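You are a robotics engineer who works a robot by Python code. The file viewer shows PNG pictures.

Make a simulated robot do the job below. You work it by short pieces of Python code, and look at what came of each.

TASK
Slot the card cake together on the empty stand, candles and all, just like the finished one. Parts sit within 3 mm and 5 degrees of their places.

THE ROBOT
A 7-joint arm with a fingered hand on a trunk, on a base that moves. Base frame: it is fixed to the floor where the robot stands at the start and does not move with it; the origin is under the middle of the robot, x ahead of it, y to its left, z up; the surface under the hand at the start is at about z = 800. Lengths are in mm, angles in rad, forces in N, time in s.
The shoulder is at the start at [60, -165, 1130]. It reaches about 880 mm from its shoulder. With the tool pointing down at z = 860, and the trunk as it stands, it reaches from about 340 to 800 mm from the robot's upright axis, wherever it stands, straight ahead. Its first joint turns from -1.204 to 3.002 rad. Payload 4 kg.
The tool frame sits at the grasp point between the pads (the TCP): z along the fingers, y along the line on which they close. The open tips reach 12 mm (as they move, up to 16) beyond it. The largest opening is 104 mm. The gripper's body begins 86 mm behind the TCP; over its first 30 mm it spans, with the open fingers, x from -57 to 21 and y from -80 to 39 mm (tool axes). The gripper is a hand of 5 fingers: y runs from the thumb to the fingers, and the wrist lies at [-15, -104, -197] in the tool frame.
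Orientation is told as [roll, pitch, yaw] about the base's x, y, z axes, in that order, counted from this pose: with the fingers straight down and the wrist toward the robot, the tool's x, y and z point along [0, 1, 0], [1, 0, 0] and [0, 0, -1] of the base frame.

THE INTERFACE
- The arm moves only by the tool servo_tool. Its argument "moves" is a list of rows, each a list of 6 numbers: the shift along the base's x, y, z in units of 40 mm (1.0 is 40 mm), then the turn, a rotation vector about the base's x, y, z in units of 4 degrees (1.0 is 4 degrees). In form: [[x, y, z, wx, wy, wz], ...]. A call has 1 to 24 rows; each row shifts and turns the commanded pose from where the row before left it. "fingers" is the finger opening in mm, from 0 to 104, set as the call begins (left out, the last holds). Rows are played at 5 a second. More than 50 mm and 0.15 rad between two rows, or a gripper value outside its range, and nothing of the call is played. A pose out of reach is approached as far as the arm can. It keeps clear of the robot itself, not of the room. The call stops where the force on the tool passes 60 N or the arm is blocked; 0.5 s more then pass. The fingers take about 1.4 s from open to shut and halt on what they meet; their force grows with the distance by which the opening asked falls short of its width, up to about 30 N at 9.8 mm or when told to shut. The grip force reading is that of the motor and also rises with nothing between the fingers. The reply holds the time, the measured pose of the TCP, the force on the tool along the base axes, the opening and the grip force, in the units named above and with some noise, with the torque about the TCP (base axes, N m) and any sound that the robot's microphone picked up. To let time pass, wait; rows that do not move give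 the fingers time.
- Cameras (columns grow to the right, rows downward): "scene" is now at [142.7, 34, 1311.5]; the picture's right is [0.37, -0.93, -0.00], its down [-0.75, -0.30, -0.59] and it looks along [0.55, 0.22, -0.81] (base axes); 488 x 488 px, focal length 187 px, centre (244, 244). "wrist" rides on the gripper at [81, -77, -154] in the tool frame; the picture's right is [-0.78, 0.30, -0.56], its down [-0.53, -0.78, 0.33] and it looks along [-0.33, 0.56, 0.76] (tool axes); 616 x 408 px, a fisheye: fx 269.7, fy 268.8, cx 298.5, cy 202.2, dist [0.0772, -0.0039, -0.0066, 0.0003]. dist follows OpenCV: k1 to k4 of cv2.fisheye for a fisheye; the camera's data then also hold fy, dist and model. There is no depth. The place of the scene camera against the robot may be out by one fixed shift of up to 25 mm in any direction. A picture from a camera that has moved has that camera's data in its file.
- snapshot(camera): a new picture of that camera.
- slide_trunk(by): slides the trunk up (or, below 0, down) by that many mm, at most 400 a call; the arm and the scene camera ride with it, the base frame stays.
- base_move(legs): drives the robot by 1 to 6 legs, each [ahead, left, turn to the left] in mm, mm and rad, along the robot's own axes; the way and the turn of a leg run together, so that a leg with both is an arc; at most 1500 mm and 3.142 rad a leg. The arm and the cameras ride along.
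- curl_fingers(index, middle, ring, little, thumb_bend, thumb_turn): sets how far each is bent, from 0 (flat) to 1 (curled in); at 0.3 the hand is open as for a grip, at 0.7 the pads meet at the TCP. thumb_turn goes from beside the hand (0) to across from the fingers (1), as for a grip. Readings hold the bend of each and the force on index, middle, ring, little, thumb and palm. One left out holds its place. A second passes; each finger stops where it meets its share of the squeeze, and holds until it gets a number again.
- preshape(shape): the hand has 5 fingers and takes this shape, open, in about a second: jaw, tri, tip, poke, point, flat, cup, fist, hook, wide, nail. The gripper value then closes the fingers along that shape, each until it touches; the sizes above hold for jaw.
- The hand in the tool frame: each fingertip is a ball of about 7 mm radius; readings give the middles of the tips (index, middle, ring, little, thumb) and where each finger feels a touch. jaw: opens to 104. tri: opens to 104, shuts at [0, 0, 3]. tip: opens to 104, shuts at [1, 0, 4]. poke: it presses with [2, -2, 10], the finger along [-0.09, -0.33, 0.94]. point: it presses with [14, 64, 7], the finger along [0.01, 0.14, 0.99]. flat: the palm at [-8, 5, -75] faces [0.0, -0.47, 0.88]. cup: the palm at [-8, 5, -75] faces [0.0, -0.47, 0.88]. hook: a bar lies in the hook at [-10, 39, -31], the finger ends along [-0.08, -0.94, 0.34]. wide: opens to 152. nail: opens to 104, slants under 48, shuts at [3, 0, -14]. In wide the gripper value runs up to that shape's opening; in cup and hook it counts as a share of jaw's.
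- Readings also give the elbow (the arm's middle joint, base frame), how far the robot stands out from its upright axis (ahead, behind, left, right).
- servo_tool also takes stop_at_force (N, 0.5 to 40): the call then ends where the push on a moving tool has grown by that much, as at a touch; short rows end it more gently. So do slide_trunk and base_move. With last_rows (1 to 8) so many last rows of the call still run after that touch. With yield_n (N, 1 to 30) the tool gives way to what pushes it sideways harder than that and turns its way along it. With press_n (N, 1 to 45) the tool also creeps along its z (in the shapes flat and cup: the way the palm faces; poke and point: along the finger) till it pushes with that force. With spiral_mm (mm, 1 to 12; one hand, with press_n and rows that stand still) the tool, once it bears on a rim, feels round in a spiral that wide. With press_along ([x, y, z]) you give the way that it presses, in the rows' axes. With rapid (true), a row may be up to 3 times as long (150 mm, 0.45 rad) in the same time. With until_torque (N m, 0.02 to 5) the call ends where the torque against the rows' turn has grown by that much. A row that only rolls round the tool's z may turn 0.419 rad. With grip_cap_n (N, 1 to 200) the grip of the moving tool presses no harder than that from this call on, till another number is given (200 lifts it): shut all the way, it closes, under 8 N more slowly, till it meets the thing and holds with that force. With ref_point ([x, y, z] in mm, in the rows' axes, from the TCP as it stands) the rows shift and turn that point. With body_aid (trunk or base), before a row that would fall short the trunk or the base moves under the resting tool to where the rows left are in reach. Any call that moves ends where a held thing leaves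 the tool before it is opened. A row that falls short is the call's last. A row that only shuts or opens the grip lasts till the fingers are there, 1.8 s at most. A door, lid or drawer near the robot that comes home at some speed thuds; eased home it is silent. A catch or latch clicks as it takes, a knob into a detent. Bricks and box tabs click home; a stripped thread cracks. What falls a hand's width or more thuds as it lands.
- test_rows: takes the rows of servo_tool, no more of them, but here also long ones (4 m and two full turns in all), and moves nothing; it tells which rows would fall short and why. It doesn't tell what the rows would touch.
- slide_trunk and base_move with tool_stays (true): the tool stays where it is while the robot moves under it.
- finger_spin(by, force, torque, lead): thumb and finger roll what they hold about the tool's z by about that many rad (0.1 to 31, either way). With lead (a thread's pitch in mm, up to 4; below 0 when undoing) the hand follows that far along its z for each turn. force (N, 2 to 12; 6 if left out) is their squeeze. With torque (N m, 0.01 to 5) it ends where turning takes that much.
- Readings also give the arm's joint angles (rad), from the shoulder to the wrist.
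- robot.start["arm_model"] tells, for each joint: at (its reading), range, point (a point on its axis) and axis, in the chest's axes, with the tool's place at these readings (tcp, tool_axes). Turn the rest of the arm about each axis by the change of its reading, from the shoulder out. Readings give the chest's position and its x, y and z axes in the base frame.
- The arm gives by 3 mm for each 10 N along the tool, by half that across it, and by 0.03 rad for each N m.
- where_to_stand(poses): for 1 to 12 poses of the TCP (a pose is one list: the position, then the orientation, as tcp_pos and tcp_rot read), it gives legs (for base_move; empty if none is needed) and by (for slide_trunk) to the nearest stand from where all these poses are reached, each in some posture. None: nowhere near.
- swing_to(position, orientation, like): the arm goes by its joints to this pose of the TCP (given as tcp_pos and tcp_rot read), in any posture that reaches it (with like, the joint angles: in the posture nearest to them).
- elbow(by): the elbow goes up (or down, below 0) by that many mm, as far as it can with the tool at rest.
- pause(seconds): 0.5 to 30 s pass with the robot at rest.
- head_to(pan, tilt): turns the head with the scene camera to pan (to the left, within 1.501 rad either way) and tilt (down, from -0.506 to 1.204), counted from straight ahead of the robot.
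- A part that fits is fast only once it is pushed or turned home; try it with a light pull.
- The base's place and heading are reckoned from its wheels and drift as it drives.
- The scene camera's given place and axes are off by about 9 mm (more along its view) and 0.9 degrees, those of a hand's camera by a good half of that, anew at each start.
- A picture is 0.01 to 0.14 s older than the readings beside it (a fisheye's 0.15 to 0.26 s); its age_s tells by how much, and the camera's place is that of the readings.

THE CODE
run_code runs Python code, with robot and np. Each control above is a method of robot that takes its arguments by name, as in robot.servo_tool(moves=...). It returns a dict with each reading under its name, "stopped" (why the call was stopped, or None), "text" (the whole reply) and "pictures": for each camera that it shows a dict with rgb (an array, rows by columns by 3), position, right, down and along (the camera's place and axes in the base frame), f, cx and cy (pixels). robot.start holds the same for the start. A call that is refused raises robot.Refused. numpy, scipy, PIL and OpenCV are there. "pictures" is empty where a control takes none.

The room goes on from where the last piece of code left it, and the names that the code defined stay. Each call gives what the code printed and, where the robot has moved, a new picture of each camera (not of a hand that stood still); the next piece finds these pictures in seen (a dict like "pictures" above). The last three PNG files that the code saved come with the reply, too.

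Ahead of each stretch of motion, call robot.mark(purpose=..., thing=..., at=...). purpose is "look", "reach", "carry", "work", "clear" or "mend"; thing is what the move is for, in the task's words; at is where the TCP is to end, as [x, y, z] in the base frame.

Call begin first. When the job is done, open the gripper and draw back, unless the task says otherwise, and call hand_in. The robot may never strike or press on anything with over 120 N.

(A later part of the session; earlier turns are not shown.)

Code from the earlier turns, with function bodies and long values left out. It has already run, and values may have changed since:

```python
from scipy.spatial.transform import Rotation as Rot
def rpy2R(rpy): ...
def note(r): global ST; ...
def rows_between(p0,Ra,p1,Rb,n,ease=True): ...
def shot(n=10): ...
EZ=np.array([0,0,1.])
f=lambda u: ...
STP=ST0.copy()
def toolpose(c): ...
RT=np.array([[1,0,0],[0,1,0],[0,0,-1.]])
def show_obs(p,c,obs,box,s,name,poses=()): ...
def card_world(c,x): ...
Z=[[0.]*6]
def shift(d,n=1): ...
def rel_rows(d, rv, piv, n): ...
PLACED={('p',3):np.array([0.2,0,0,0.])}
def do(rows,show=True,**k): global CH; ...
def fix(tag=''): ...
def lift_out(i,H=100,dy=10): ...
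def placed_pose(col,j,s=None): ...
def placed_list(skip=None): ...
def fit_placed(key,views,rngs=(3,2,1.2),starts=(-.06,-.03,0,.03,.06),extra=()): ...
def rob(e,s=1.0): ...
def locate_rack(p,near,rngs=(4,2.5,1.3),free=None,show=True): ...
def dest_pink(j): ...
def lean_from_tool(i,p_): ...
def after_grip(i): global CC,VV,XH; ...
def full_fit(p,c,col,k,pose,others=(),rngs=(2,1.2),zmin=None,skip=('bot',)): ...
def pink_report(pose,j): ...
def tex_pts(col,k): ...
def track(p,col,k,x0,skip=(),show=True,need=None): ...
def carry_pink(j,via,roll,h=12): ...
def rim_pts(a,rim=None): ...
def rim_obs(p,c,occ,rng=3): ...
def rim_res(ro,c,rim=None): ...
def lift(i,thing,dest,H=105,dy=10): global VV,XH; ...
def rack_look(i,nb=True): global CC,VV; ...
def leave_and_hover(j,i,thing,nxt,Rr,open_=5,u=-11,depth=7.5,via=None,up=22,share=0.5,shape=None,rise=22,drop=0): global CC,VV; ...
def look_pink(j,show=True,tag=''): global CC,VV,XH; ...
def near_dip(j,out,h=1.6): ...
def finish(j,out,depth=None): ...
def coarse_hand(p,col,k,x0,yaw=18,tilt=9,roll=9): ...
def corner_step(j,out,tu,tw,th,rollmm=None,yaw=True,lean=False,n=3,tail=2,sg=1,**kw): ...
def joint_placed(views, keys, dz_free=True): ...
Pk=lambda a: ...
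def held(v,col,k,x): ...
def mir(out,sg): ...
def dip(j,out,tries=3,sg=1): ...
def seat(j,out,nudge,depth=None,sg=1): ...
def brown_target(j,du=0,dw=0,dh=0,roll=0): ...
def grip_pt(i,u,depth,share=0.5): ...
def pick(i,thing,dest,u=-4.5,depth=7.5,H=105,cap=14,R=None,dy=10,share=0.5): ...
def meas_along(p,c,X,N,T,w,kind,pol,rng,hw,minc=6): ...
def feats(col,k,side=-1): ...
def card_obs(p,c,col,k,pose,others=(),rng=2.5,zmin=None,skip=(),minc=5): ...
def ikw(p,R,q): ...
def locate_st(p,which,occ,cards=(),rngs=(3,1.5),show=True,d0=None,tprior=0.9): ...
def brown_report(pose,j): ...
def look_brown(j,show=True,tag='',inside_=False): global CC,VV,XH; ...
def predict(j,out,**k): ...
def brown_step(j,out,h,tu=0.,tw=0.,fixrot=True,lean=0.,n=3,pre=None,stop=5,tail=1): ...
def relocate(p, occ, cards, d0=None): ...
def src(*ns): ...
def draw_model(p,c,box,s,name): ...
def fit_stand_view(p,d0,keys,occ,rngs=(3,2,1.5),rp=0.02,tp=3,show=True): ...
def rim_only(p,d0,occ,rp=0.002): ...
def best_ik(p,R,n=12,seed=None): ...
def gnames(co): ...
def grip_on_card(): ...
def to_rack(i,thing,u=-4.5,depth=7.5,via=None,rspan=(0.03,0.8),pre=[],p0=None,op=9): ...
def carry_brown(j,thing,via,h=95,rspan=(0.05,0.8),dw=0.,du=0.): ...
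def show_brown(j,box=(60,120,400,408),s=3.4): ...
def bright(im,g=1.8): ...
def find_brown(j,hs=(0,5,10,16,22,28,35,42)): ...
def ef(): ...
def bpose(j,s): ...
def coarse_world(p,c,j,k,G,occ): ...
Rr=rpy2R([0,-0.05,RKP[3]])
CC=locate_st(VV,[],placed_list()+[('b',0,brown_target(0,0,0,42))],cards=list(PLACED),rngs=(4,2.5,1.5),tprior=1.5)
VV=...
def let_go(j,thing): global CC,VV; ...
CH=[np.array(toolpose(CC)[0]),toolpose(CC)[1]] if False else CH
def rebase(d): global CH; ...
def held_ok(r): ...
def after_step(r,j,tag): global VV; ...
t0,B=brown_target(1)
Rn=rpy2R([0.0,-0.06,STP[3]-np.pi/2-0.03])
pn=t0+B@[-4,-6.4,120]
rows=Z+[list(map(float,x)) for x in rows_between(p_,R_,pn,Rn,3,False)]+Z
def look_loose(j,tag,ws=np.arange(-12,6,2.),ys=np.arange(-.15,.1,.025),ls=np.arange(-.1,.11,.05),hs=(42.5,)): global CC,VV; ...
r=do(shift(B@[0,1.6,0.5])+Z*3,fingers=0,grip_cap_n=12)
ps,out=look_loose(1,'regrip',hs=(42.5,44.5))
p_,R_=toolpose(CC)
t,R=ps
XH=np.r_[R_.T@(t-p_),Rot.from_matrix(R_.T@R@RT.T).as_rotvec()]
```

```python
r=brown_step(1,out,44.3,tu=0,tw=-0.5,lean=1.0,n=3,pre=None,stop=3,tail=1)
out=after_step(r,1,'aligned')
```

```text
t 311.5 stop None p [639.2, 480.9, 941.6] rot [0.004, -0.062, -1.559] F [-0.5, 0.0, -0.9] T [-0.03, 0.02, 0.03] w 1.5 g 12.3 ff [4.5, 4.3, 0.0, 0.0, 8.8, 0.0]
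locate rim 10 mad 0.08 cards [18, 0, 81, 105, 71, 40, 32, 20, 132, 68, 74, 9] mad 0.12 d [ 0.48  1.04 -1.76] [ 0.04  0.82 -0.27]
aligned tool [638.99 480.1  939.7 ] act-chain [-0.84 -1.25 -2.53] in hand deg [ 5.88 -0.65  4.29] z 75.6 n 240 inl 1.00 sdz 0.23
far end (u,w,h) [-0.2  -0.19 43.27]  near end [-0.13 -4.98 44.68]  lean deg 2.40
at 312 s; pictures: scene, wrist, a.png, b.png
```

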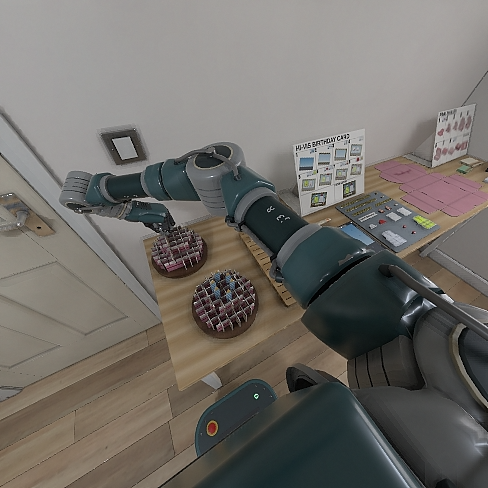

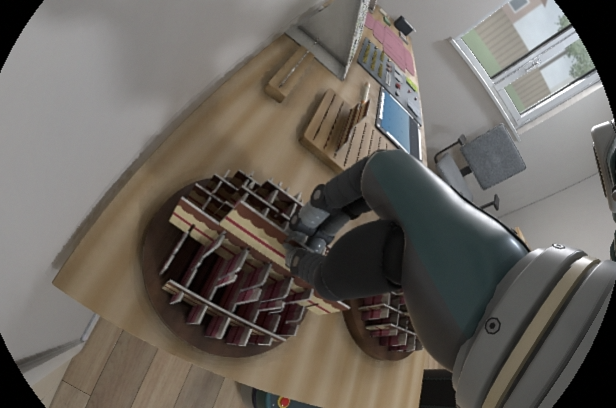

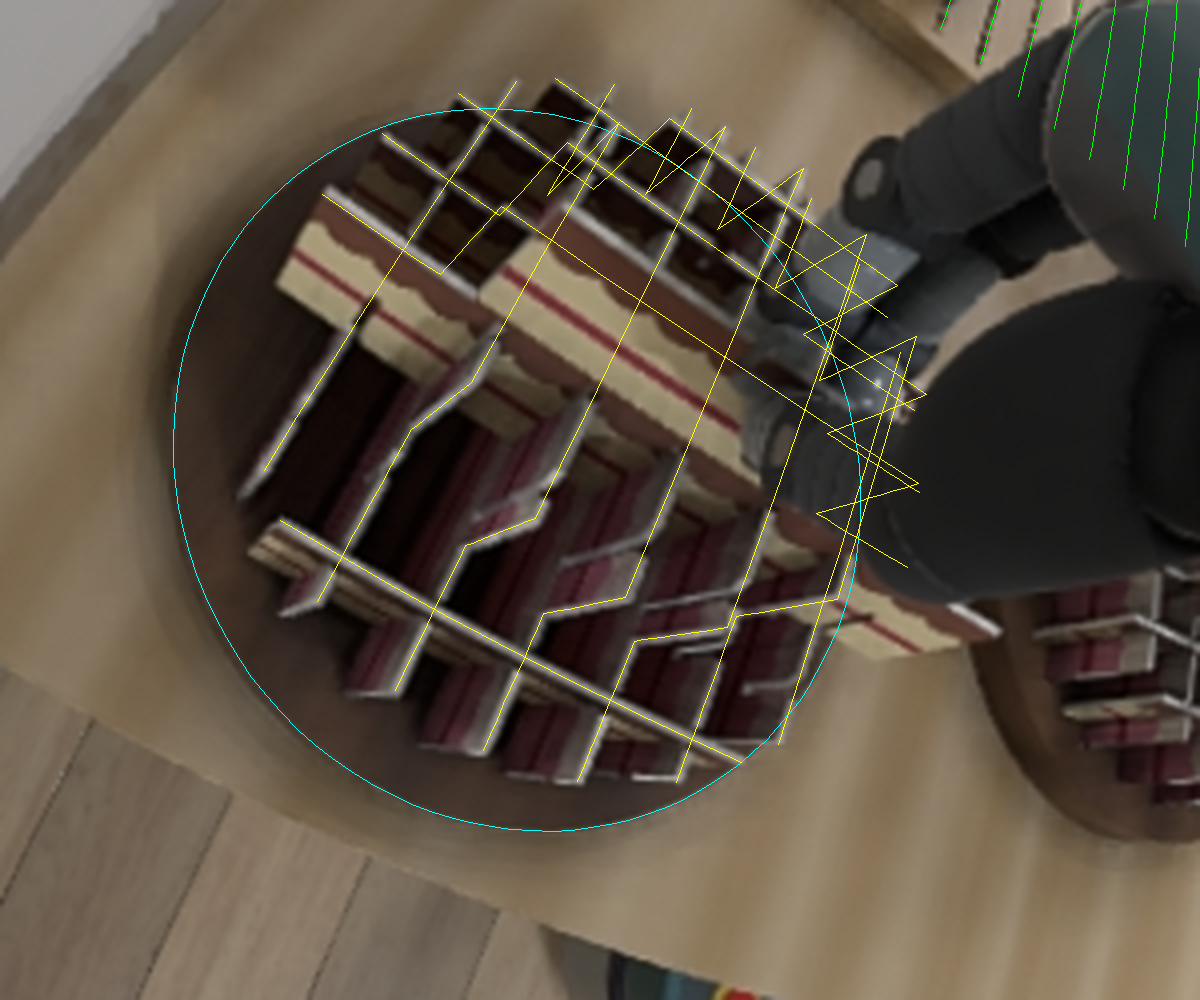

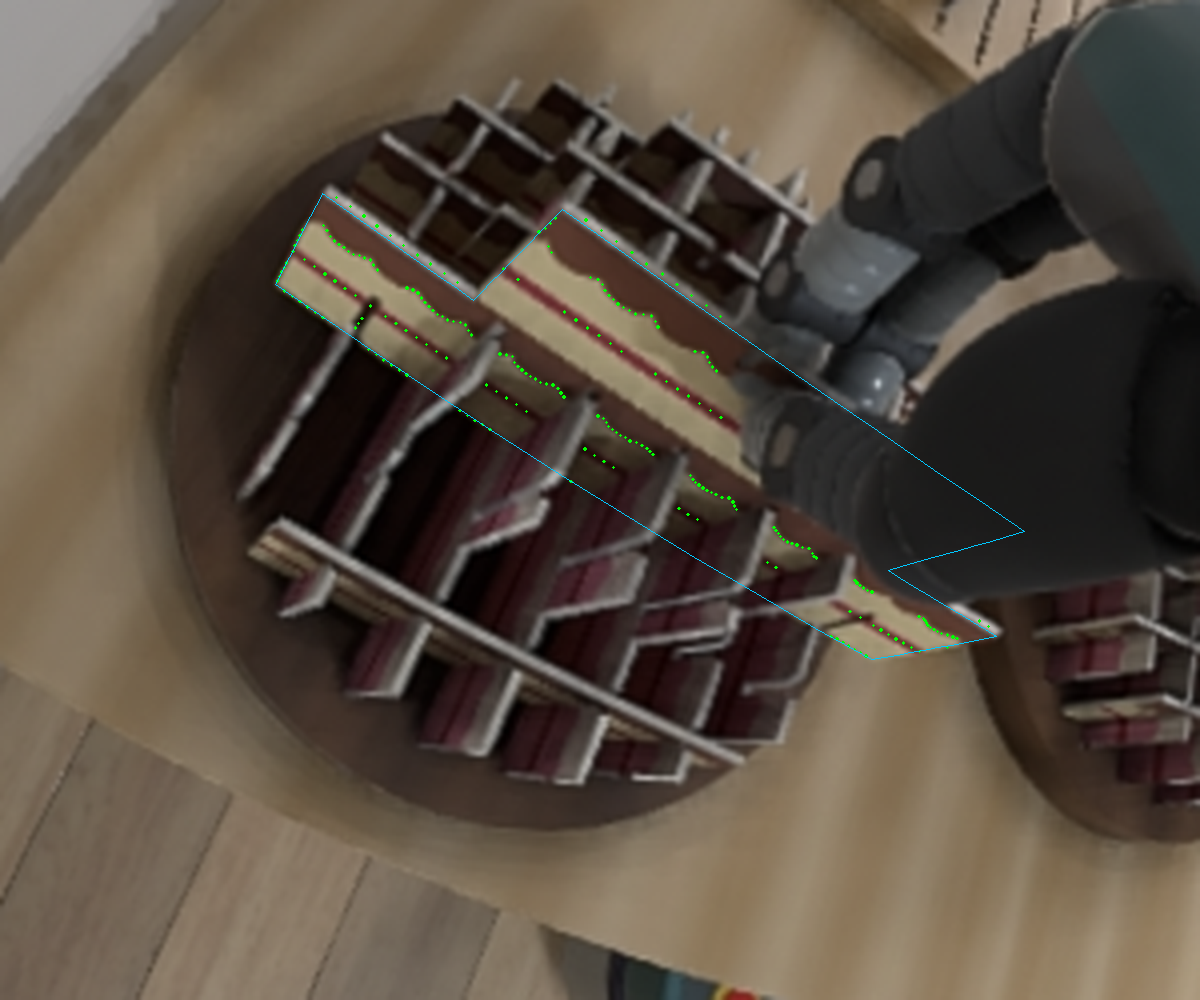

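```python
t,R=card_world(CC,XH)
r=do(rel_rows(B@[0.1,0.7,0],EZ*0.026,t+R[:,2]*41,1)+shift([0,0,-3])+Z,stop_at_force=3)
bb=let_go(1,'second notched brown card')
```

```text
t 312.3 stop None p [639.9, 478.8, 938.1] rot [0.006, -0.061, -1.526] F [-0.4, 0.2, 0.0] T [-0.05, -0.04, 0.02] w 0.9 g 12.0 ff [4.5, 4.4, 0.0, 0.0, 9.0, 0.0]
t 313.8 stop None p [639.9, 478.6, 938.3] rot [0.006, -0.061, -1.527] F [-0.1, -0.2, -0.3] T [0.03, 0.0, 0.01] w 7.9 g 0.0 ff [0.0, 0.1, 0.1, 0.0, 0.0, 0.1]
   mean force [0.08, 0.01, 0.17]
locate rim 11 mad 0.15 cards [21, 0, 79, 118, 79, 15, 0, 22, 109, 80, 106, 123] mad 0.11 d [-0.63 -0.57 -1.16] [-1.08  1.22  0.  ]
opened tool [638.99 479.24 937.42] actual-chain [-0.94 -1.33 -1.8 ] [-1.45  3.11  0.67]
inl 157 / 159 sd [0.13 0.35 1.02]
far end (u,w,h) [-0.38 -1.09  1.65]  near end [-0.37 -1.08  3.48]  lean deg 0.11
at 314 s; pictures: scene, wrist, a.png
```

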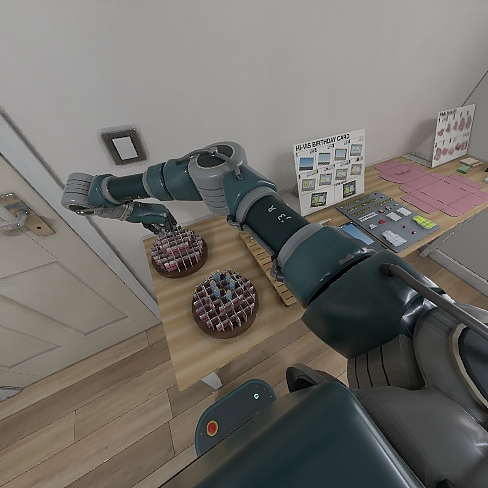

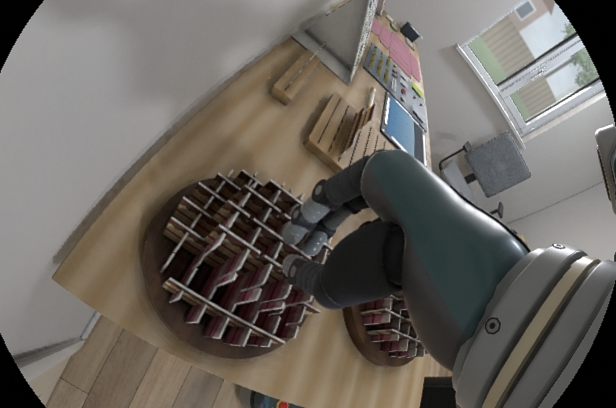

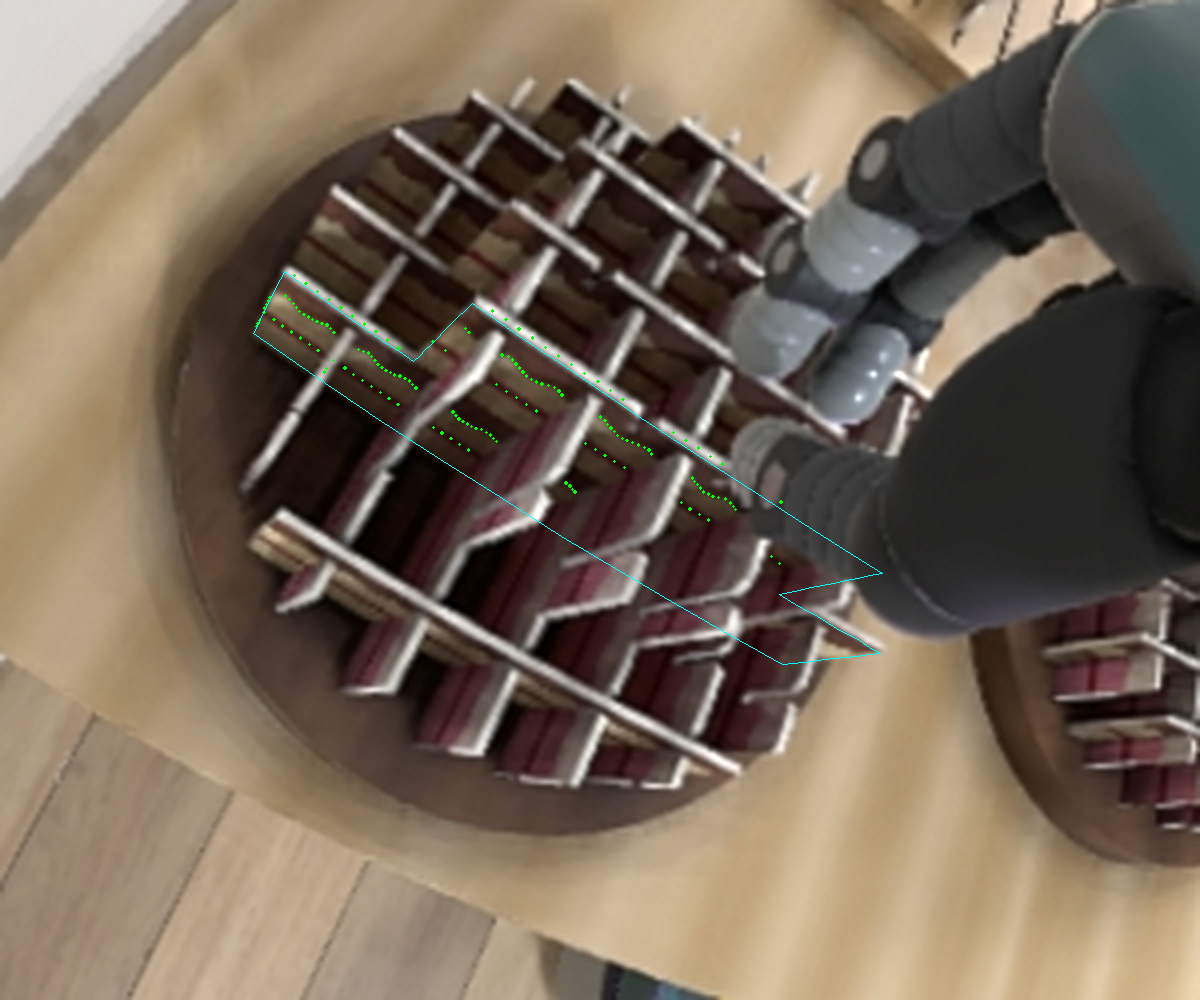

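```python
PLACED['b',1]=np.zeros(4)
rebase([-0.7,-1.0,-0.8])
p_=CH[0].copy()
to_rack(11,'last tall brown card',u=-1,depth=10,via=[p_+[-3,-20,10],[600,290,955]],rspan=(0.05,0.85),op=13)
draw_model(VV,CC,(100,60,460,408),3,'a.png');
```

```text
18 every row is in reach
t 317.8 stop None p [562.3, 118.9, 910.0] rot [-0.003, -0.052, -0.047] F [0.4, 0.1, 0.5] T [0.03, -0.01, 0.02] w 11.9 g 0.1 ff [0.1, 0.1, 0.1, 0.0, 0.0, 0.0]
[1.78, 1.37, -2.121, 1.817, -2.14, 0.658, -2.332] [163.8, 5.6, 1214.5]
  card 11 235 236 [-0.1  -0.27] lean 61 was 58
rack locate n 298 inl 268 grooves 69 d [0.85 0.43 0.25] [-0.12 -0.54  1.96] card [-0.06 -0.27] [63.42  0.95] was 61.005723802748484
rack hover tool [561.85 118.2  911.71] actual-chain [ 0.05 -1.59  1.09] [-3.22 -1.1  -2.69]
at 318 s; pictures: scene, wrist, a.png
```

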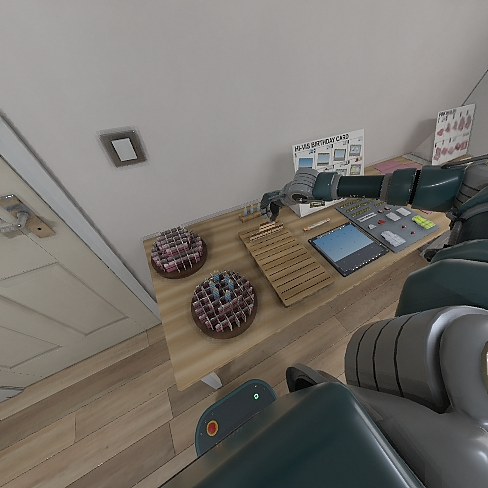

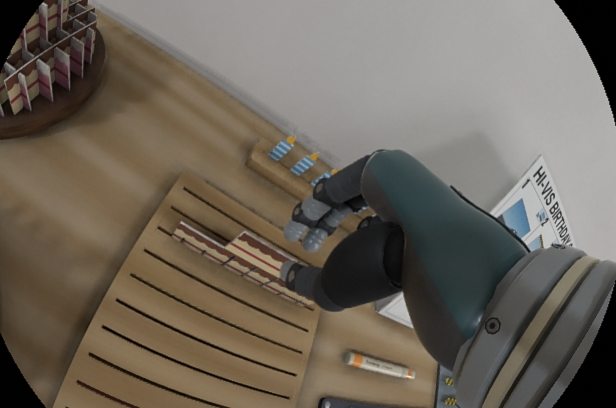

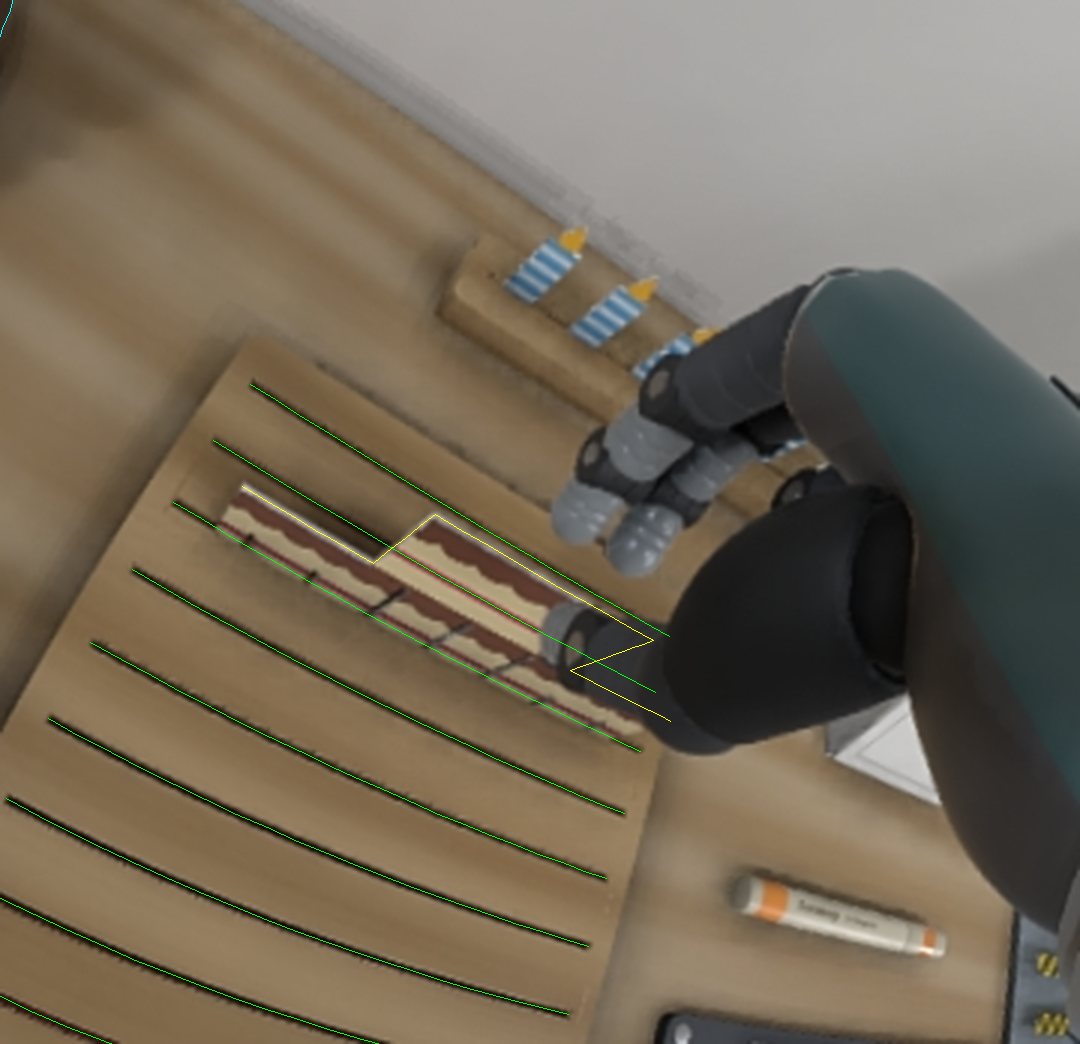

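```python
dest=brown_target(2)[0]+[-1,0,116]
ok=pick(11,'last tall brown card',dest,u=-1,depth=10,H=105,cap=12,dy=10,R=Rr,share=0.15)
print(ok,XH); grip_on_card()
if ok and XH[2]<81.5:
    out=carry_brown(2,'last tall brown card',[[610,290,1003]],du=3.5,h=95)
    if out is not None: show_brown(2)
```

```text
t 319.4 stop None p [560.2, 119.4, 885.5] rot [-0.004, -0.049, -0.052] F [0.7, 0.5, 0.8] T [-0.02, -0.03, 0.03] w 11.9 g 0.1 ff [0.0, 0.1, 0.0, 0.0, 0.0, 0.0]
t 320.4 stop None p [560.3, 119.4, 885.8] rot [-0.003, -0.054, -0.051] F [-0.1, -0.3, -0.3] T [-0.01, 0.01, 0.0] w 0.0 g 11.9 ff [5.5, 5.5, 0.0, 0.0, 11.2, 0.1]
   mean force [0.17, -0.05, 0.5]
   tips [[9.2, 6.1, 4.0], [-8.9, 5.6, 3.0]] [-0.8, -6.8, 2.1]
rack locate n 261 inl 230 grooves 68 d [ 1.36  1.46 -0.28] [-0.34 -0.27  0.11] card [-0.18  0.13] [-16.82   1.41] was 13.057107987247747
grip tool [560.35 118.68 886.25] actual-chain [-0.13 -1.63  0.6 ] [ 0.42 -0.65 -3.94]
   lean from tool 9
t 322.7 stop None p [560.5, 131.1, 990.4] rot [-0.003, -0.053, -0.05] F [0.4, 0.1, 0.1] T [-0.02, 0.01, -0.02] w 0.0 g 12.1 ff [6.0, 5.2, 0.1, 0.0, 11.4, 0.0]
hand fit t [ 3.7  -6.61 78.38] deg [ 4.46  1.83 -1.83] sd [0.11 0.08 0.26] [0.05 0.08 0.04] n 250 inl 249 mad 0.050
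True [ 3.7  -6.61 78.38  0.08  0.03 -0.03]
tips in card frame: index [ 7.57  7.11 74.94] middle [-10.46   5.93  76.45] thumb [-1.31 -5.82 75.04]
[644.84 501.5  993.58] [-0.03 -0.08 -1.64]
19 every row is in reach
t 326.9 stop None p [645.9, 501.4, 993.0] rot [-0.033, -0.081, -1.64] F [0.6, -0.1, 0.0] T [0.01, 0.01, -0.05] w 0.0 g 11.4 ff [6.3, 5.2, 0.0, 0.0, 11.4, 0.1]
[1.682, -0.136, -1.909, 0.756, -1.677, 2.0, -0.737]
locate rim 13 mad 0.12 cards [0, 0, 53, 74, 61, 28, 33, 25, 132, 98, 103, 51, 75] mad 0.11 d [-0.51  0.09 -1.44] [-1.81  0.12  1.57]
hover tool [642.99 499.81 993.77] act-chain [-1.85 -1.69  0.19] in hand deg [ 4.71  3.47 -2.4 ] z 77.8 n 264 inl 0.98 sdz 0.24
far end (u,w,h) [ 4.14  0.72 97.63]  near end [ 4.2   2.04 93.56]  lean deg 0.10
at 327 s; pictures: scene, wrist, a.png, b.png
```

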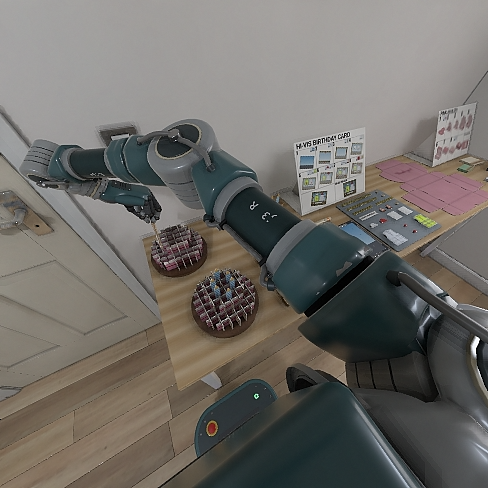

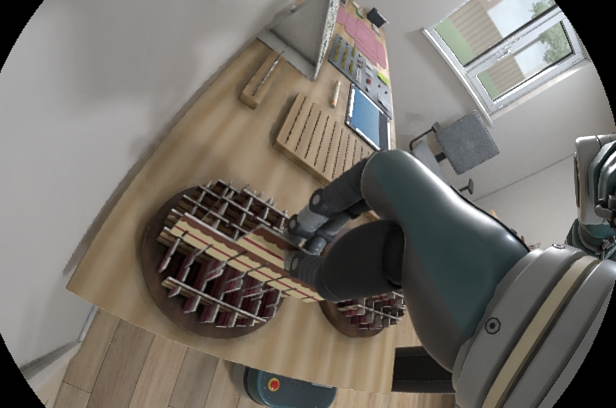

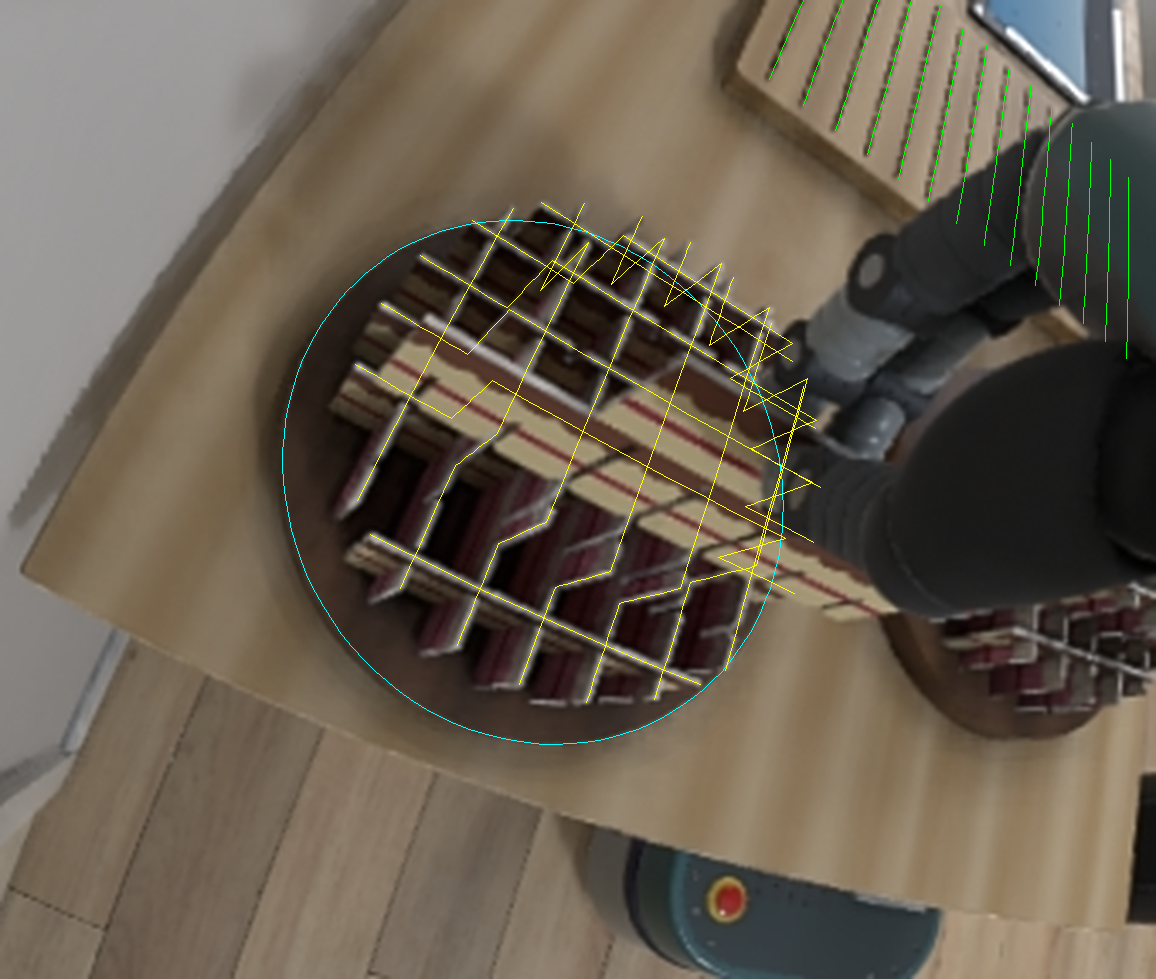

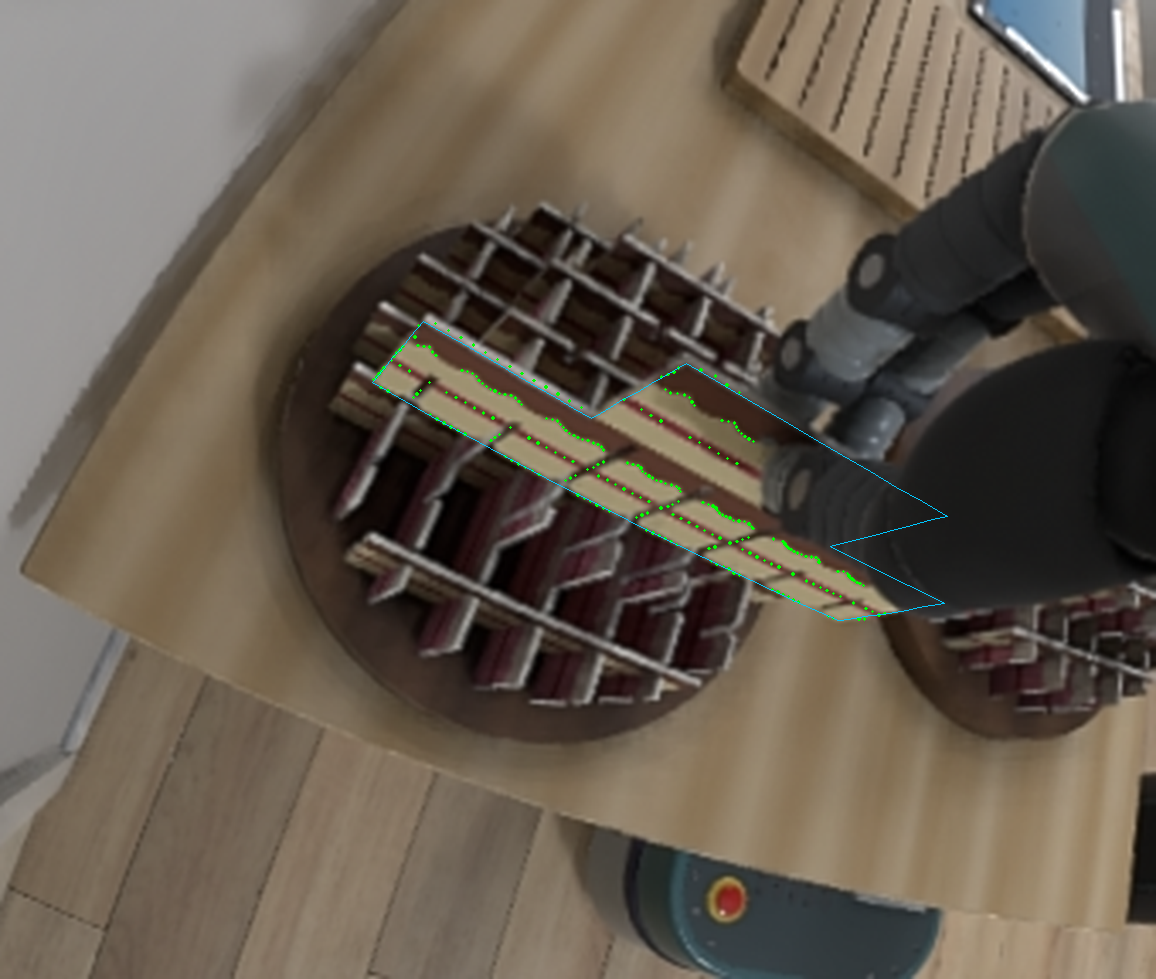

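```python
r=brown_step(2,out,47.5,tu=3.3,tw=0.6,lean=0.0,n=2,pre=91,stop=3,tail=1)
if r is not None:
    print(r['joint angles']); out=after_step(r,2,'slots')
```

```text
t 329.4 stop stopped in row 8: the force on the tool changed by as much as was asked; the commanded pose now lies on the row's line, as far along as the tool got p [645.3, 503.7, 957.9] rot [-0.061, -0.078, -1.644] F [0.0, 0.2, -0.4] T [-0.01, 0.01, 0.0] w 0.0 g 12.2 ff [5.0, 4.3, 0.1, 0.0, 8.7, 0.0]
[1.627, -0.169, -1.916, 0.677, -1.695, 1.983, -0.763]
locate rim 10 mad 0.08 cards [0, 45, 80, 77, 53, 31, 22, 19, 121, 87, 102, 97, 53] mad 0.12 d [0.99 2.08 2.82] [ 0.83  2.12 -0.56]
slots tool [644.   504.51 957.83] act-chain [-1.3   0.81 -0.07] in hand deg [ 4.4  -2.88 -2.4 ] z 77.3 n 198 inl 0.98 sdz 0.29
far end (u,w,h) [-5.35 -0.94 52.2 ]  near end [-4.36 -1.01 69.52]  lean deg 0.23
at 329 s; pictures: scene, wrist, a.png, b.png
```

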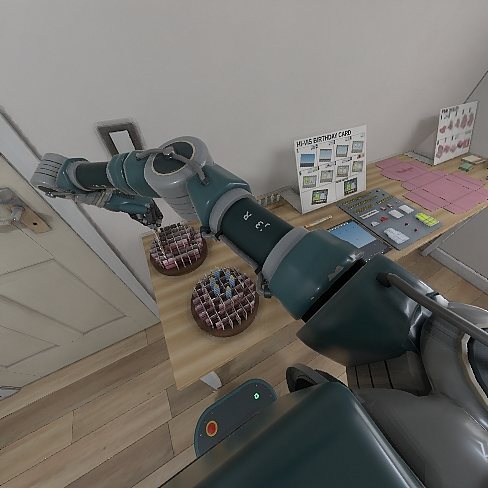

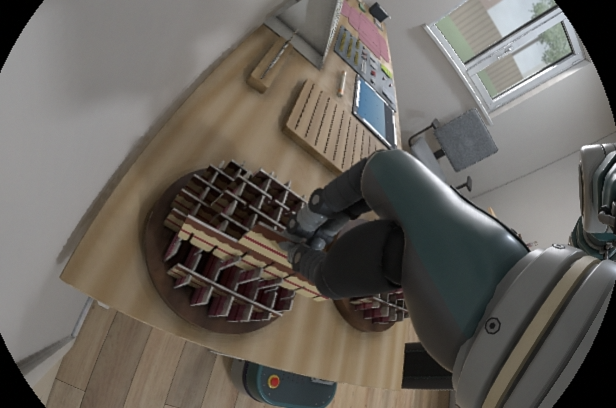

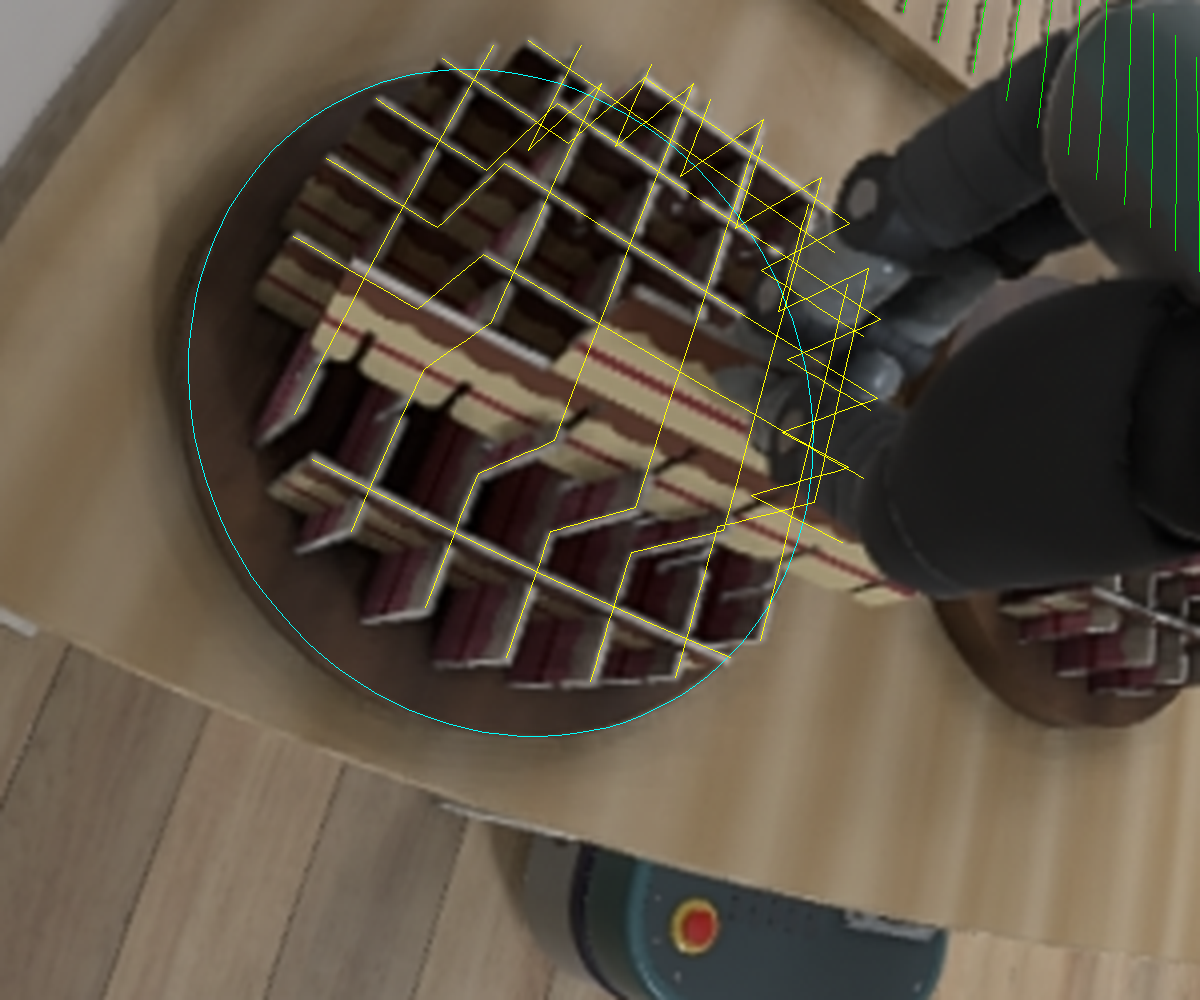

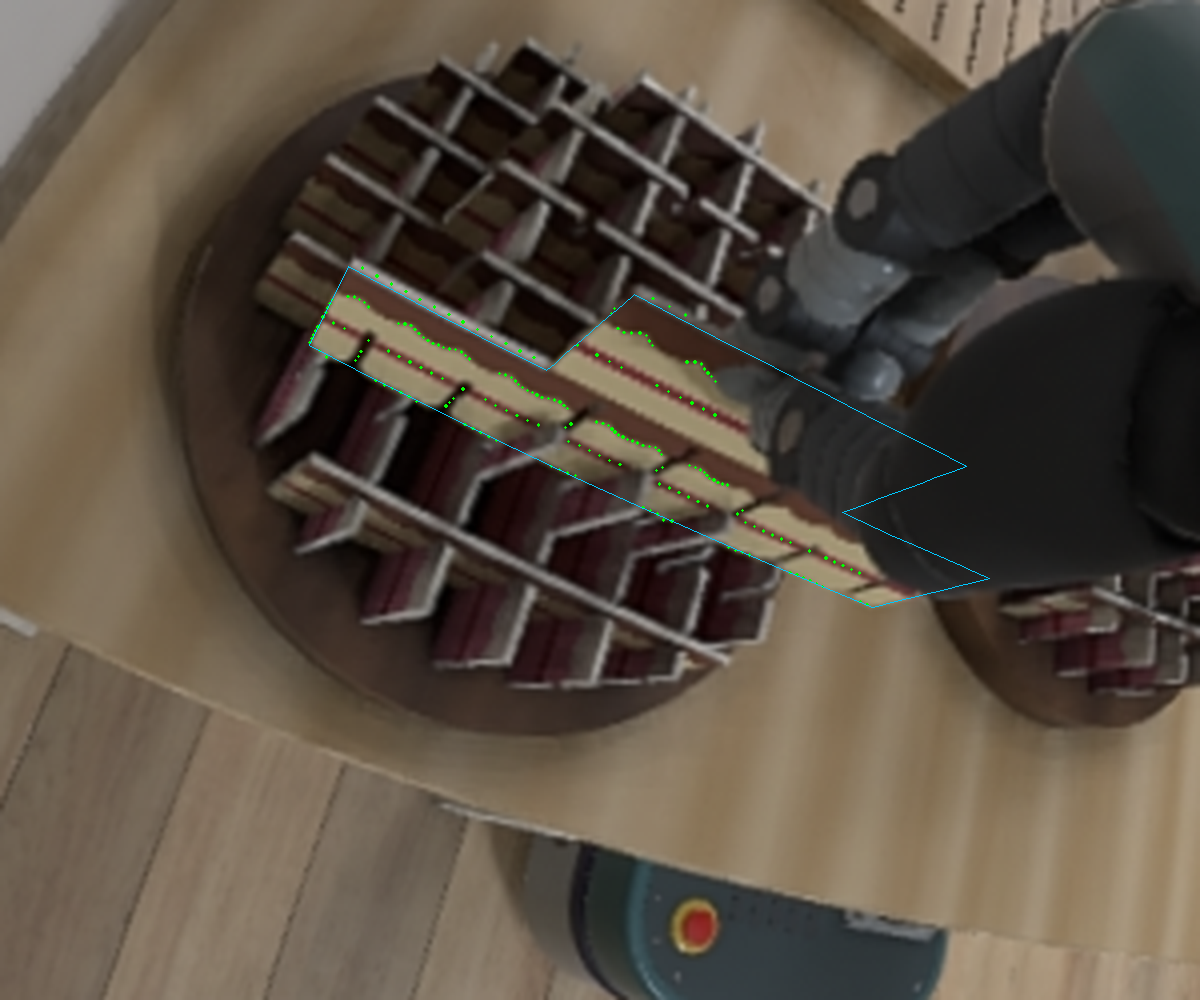

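```python
r=brown_step(2,out,47,tu=0.0,tw=0.3,lean=0.0,n=4,pre=None,stop=4,tail=1)
if r is not None:
    print(r['joint angles']); out=after_step(r,2,'levelled')
```

```text
t 330.9 stop None p [641.5, 502.3, 944.2] rot [0.047, -0.077, -1.652] F [-0.5, 0.4, 0.4] T [-0.02, -0.04, -0.02] w 0.0 g 11.7 ff [4.4, 4.0, 0.0, 0.0, 8.3, 0.0]
[1.602, -0.087, -1.824, 0.864, -1.815, 1.983, -0.602]
  coarse search
locate rim 10 mad 0.12 cards [15, 0, 16, 39, 27, 15, 0, 19, 128, 80, 100, 100, 39] mad 0.12 d [0.37 0.64 2.22] [-1.19  2.14 -1.71]
levelled tool [641.61 501.92 943.53] act-chain [ 0.28 -0.65 -0.7 ] in hand deg [20.89 -3.75 -1.1 ] z 72.6 n 281 inl 0.99 sdz 0.15
far end (u,w,h) [  0.56 -18.87  48.24]  near end [  0.59 -21.07  50.45]  lean deg 16.40
at 331 s; pictures: scene, wrist, a.png, b.png
```

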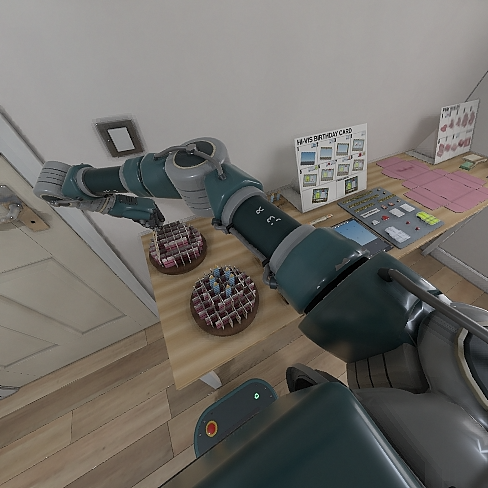

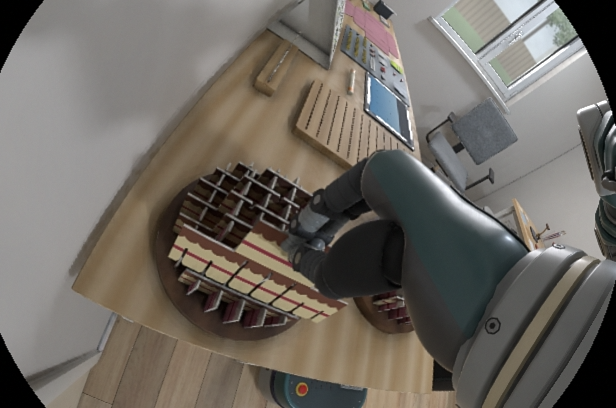

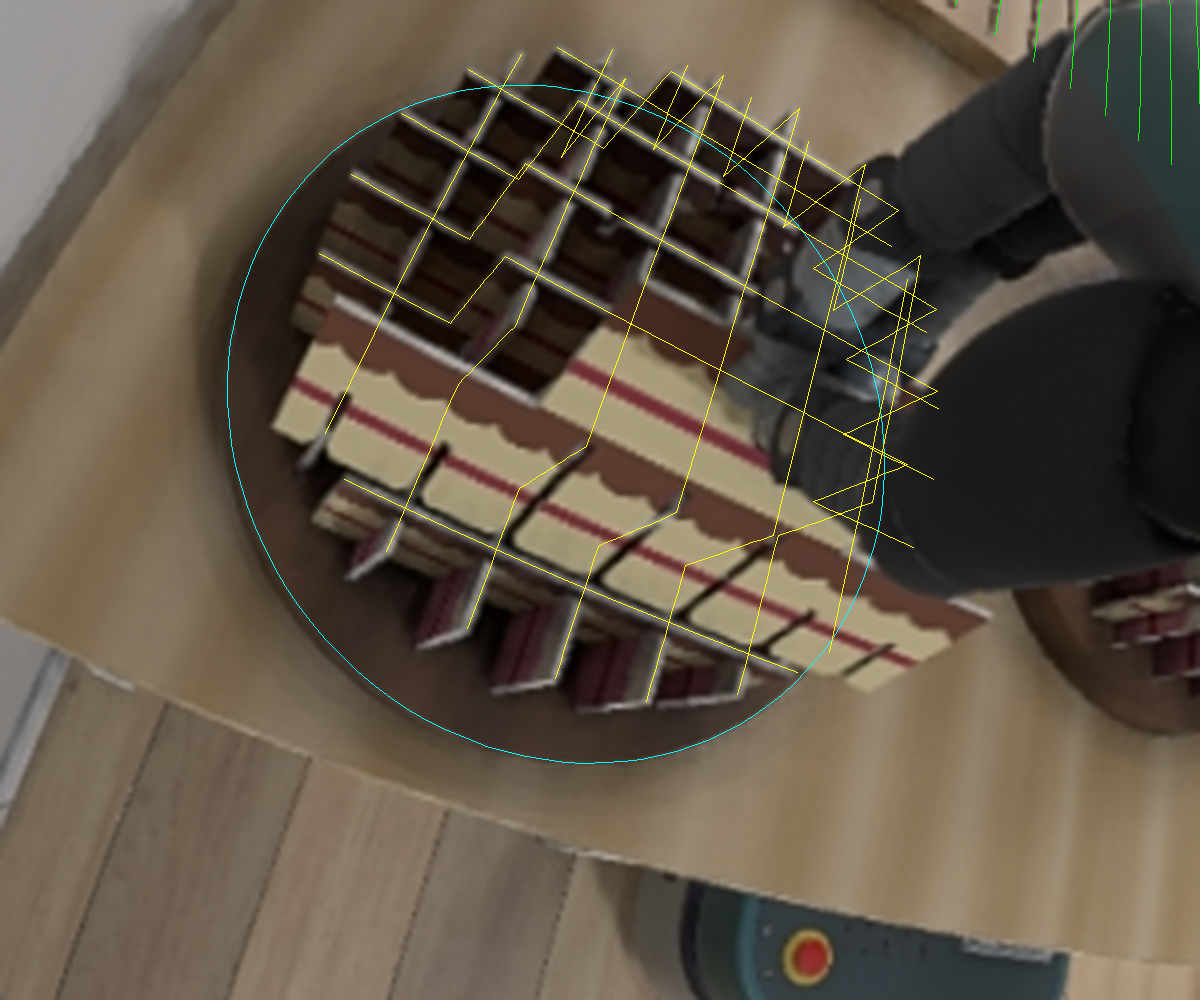

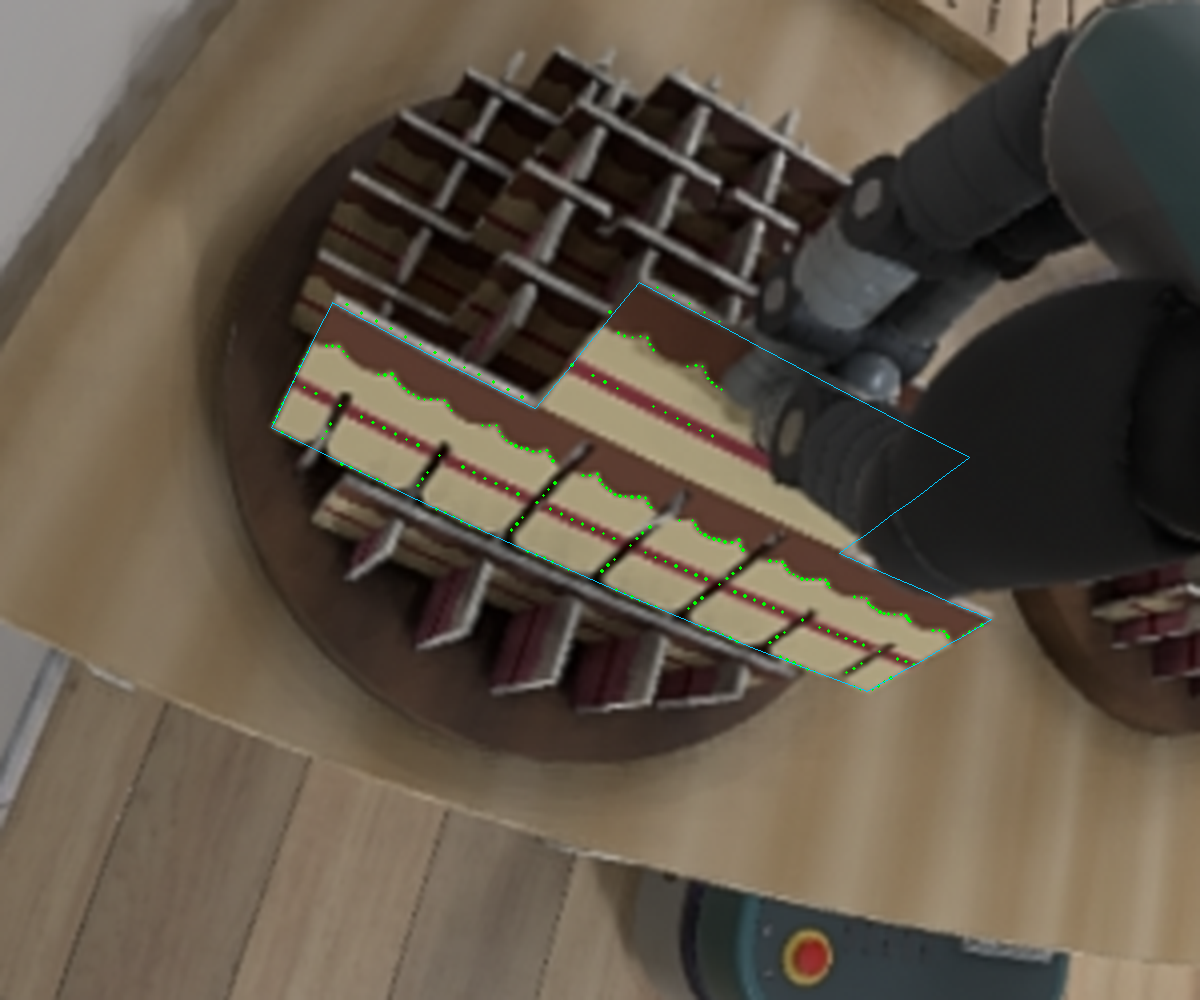

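```python
t0,B=brown_target(2)
robot.mark(purpose='mend',thing='last tall brown card, swung outward in the grip',at=list(map(float,CH[0]+B@[0,9,-4])))
t,R=card_world(CC,XH)
r=do(rel_rows(B@[-0.5,4.0,0],-B[:,1]*(out[0][2]-out[1][2])/152,t+R[:,2]*37,2)+Z,stop_at_force=3)
print(r['fingertips'],r['joint angles']); out=after_step(r,2,'inward')
t,R=card_world(CC,XH); print('slot top',B.T@(t+R[:,2]*42.5-t0)); grip_on_card()
```

```text
t 331.7 stop None p [641.2, 497.8, 944.9] rot [0.065, -0.072, -1.656] F [-0.1, 0.2, 0.5] T [0.0, -0.01, -0.01] w 0.0 g 12.5 ff [4.7, 4.2, 0.0, 0.0, 8.9, 0.1]
[[8.2, 4.9, 4.5], [-9.5, 4.2, 3.8], [-24.8, -3.9, -66.1], [-37.4, -5.3, -71.1], [0.5, 0.0, -0.4]] [1.606, -0.063, -1.82, 0.911, -1.817, 1.979, -0.571]
locate rim 9 mad 0.21 cards [15, 0, 15, 36, 28, 17, 0, 19, 130, 84, 100, 90, 32] mad 0.10 d [-0.58 -0.22  2.13] [-1.2   2.32 -1.3 ]
inward tool [639.59 498.63 943.32] act-chain [-0.54  0.02 -0.88] in hand deg [21.18 -3.58  1.86] z 73.0 n 279 inl 0.98 sdz 0.16
far end (u,w,h) [  0.82 -11.3   48.81]  near end [  1.16 -21.45  49.06]  lean deg 16.81
slot top [ 0.22 -3.91 89.55]
tips in card frame: index [ 5.85  3.1  75.19] middle [-11.87   2.96  74.61] thumb [-2.26 -2.9  77.55]
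at 332 s; pictures: scene, wrist, a.png, b.png
```

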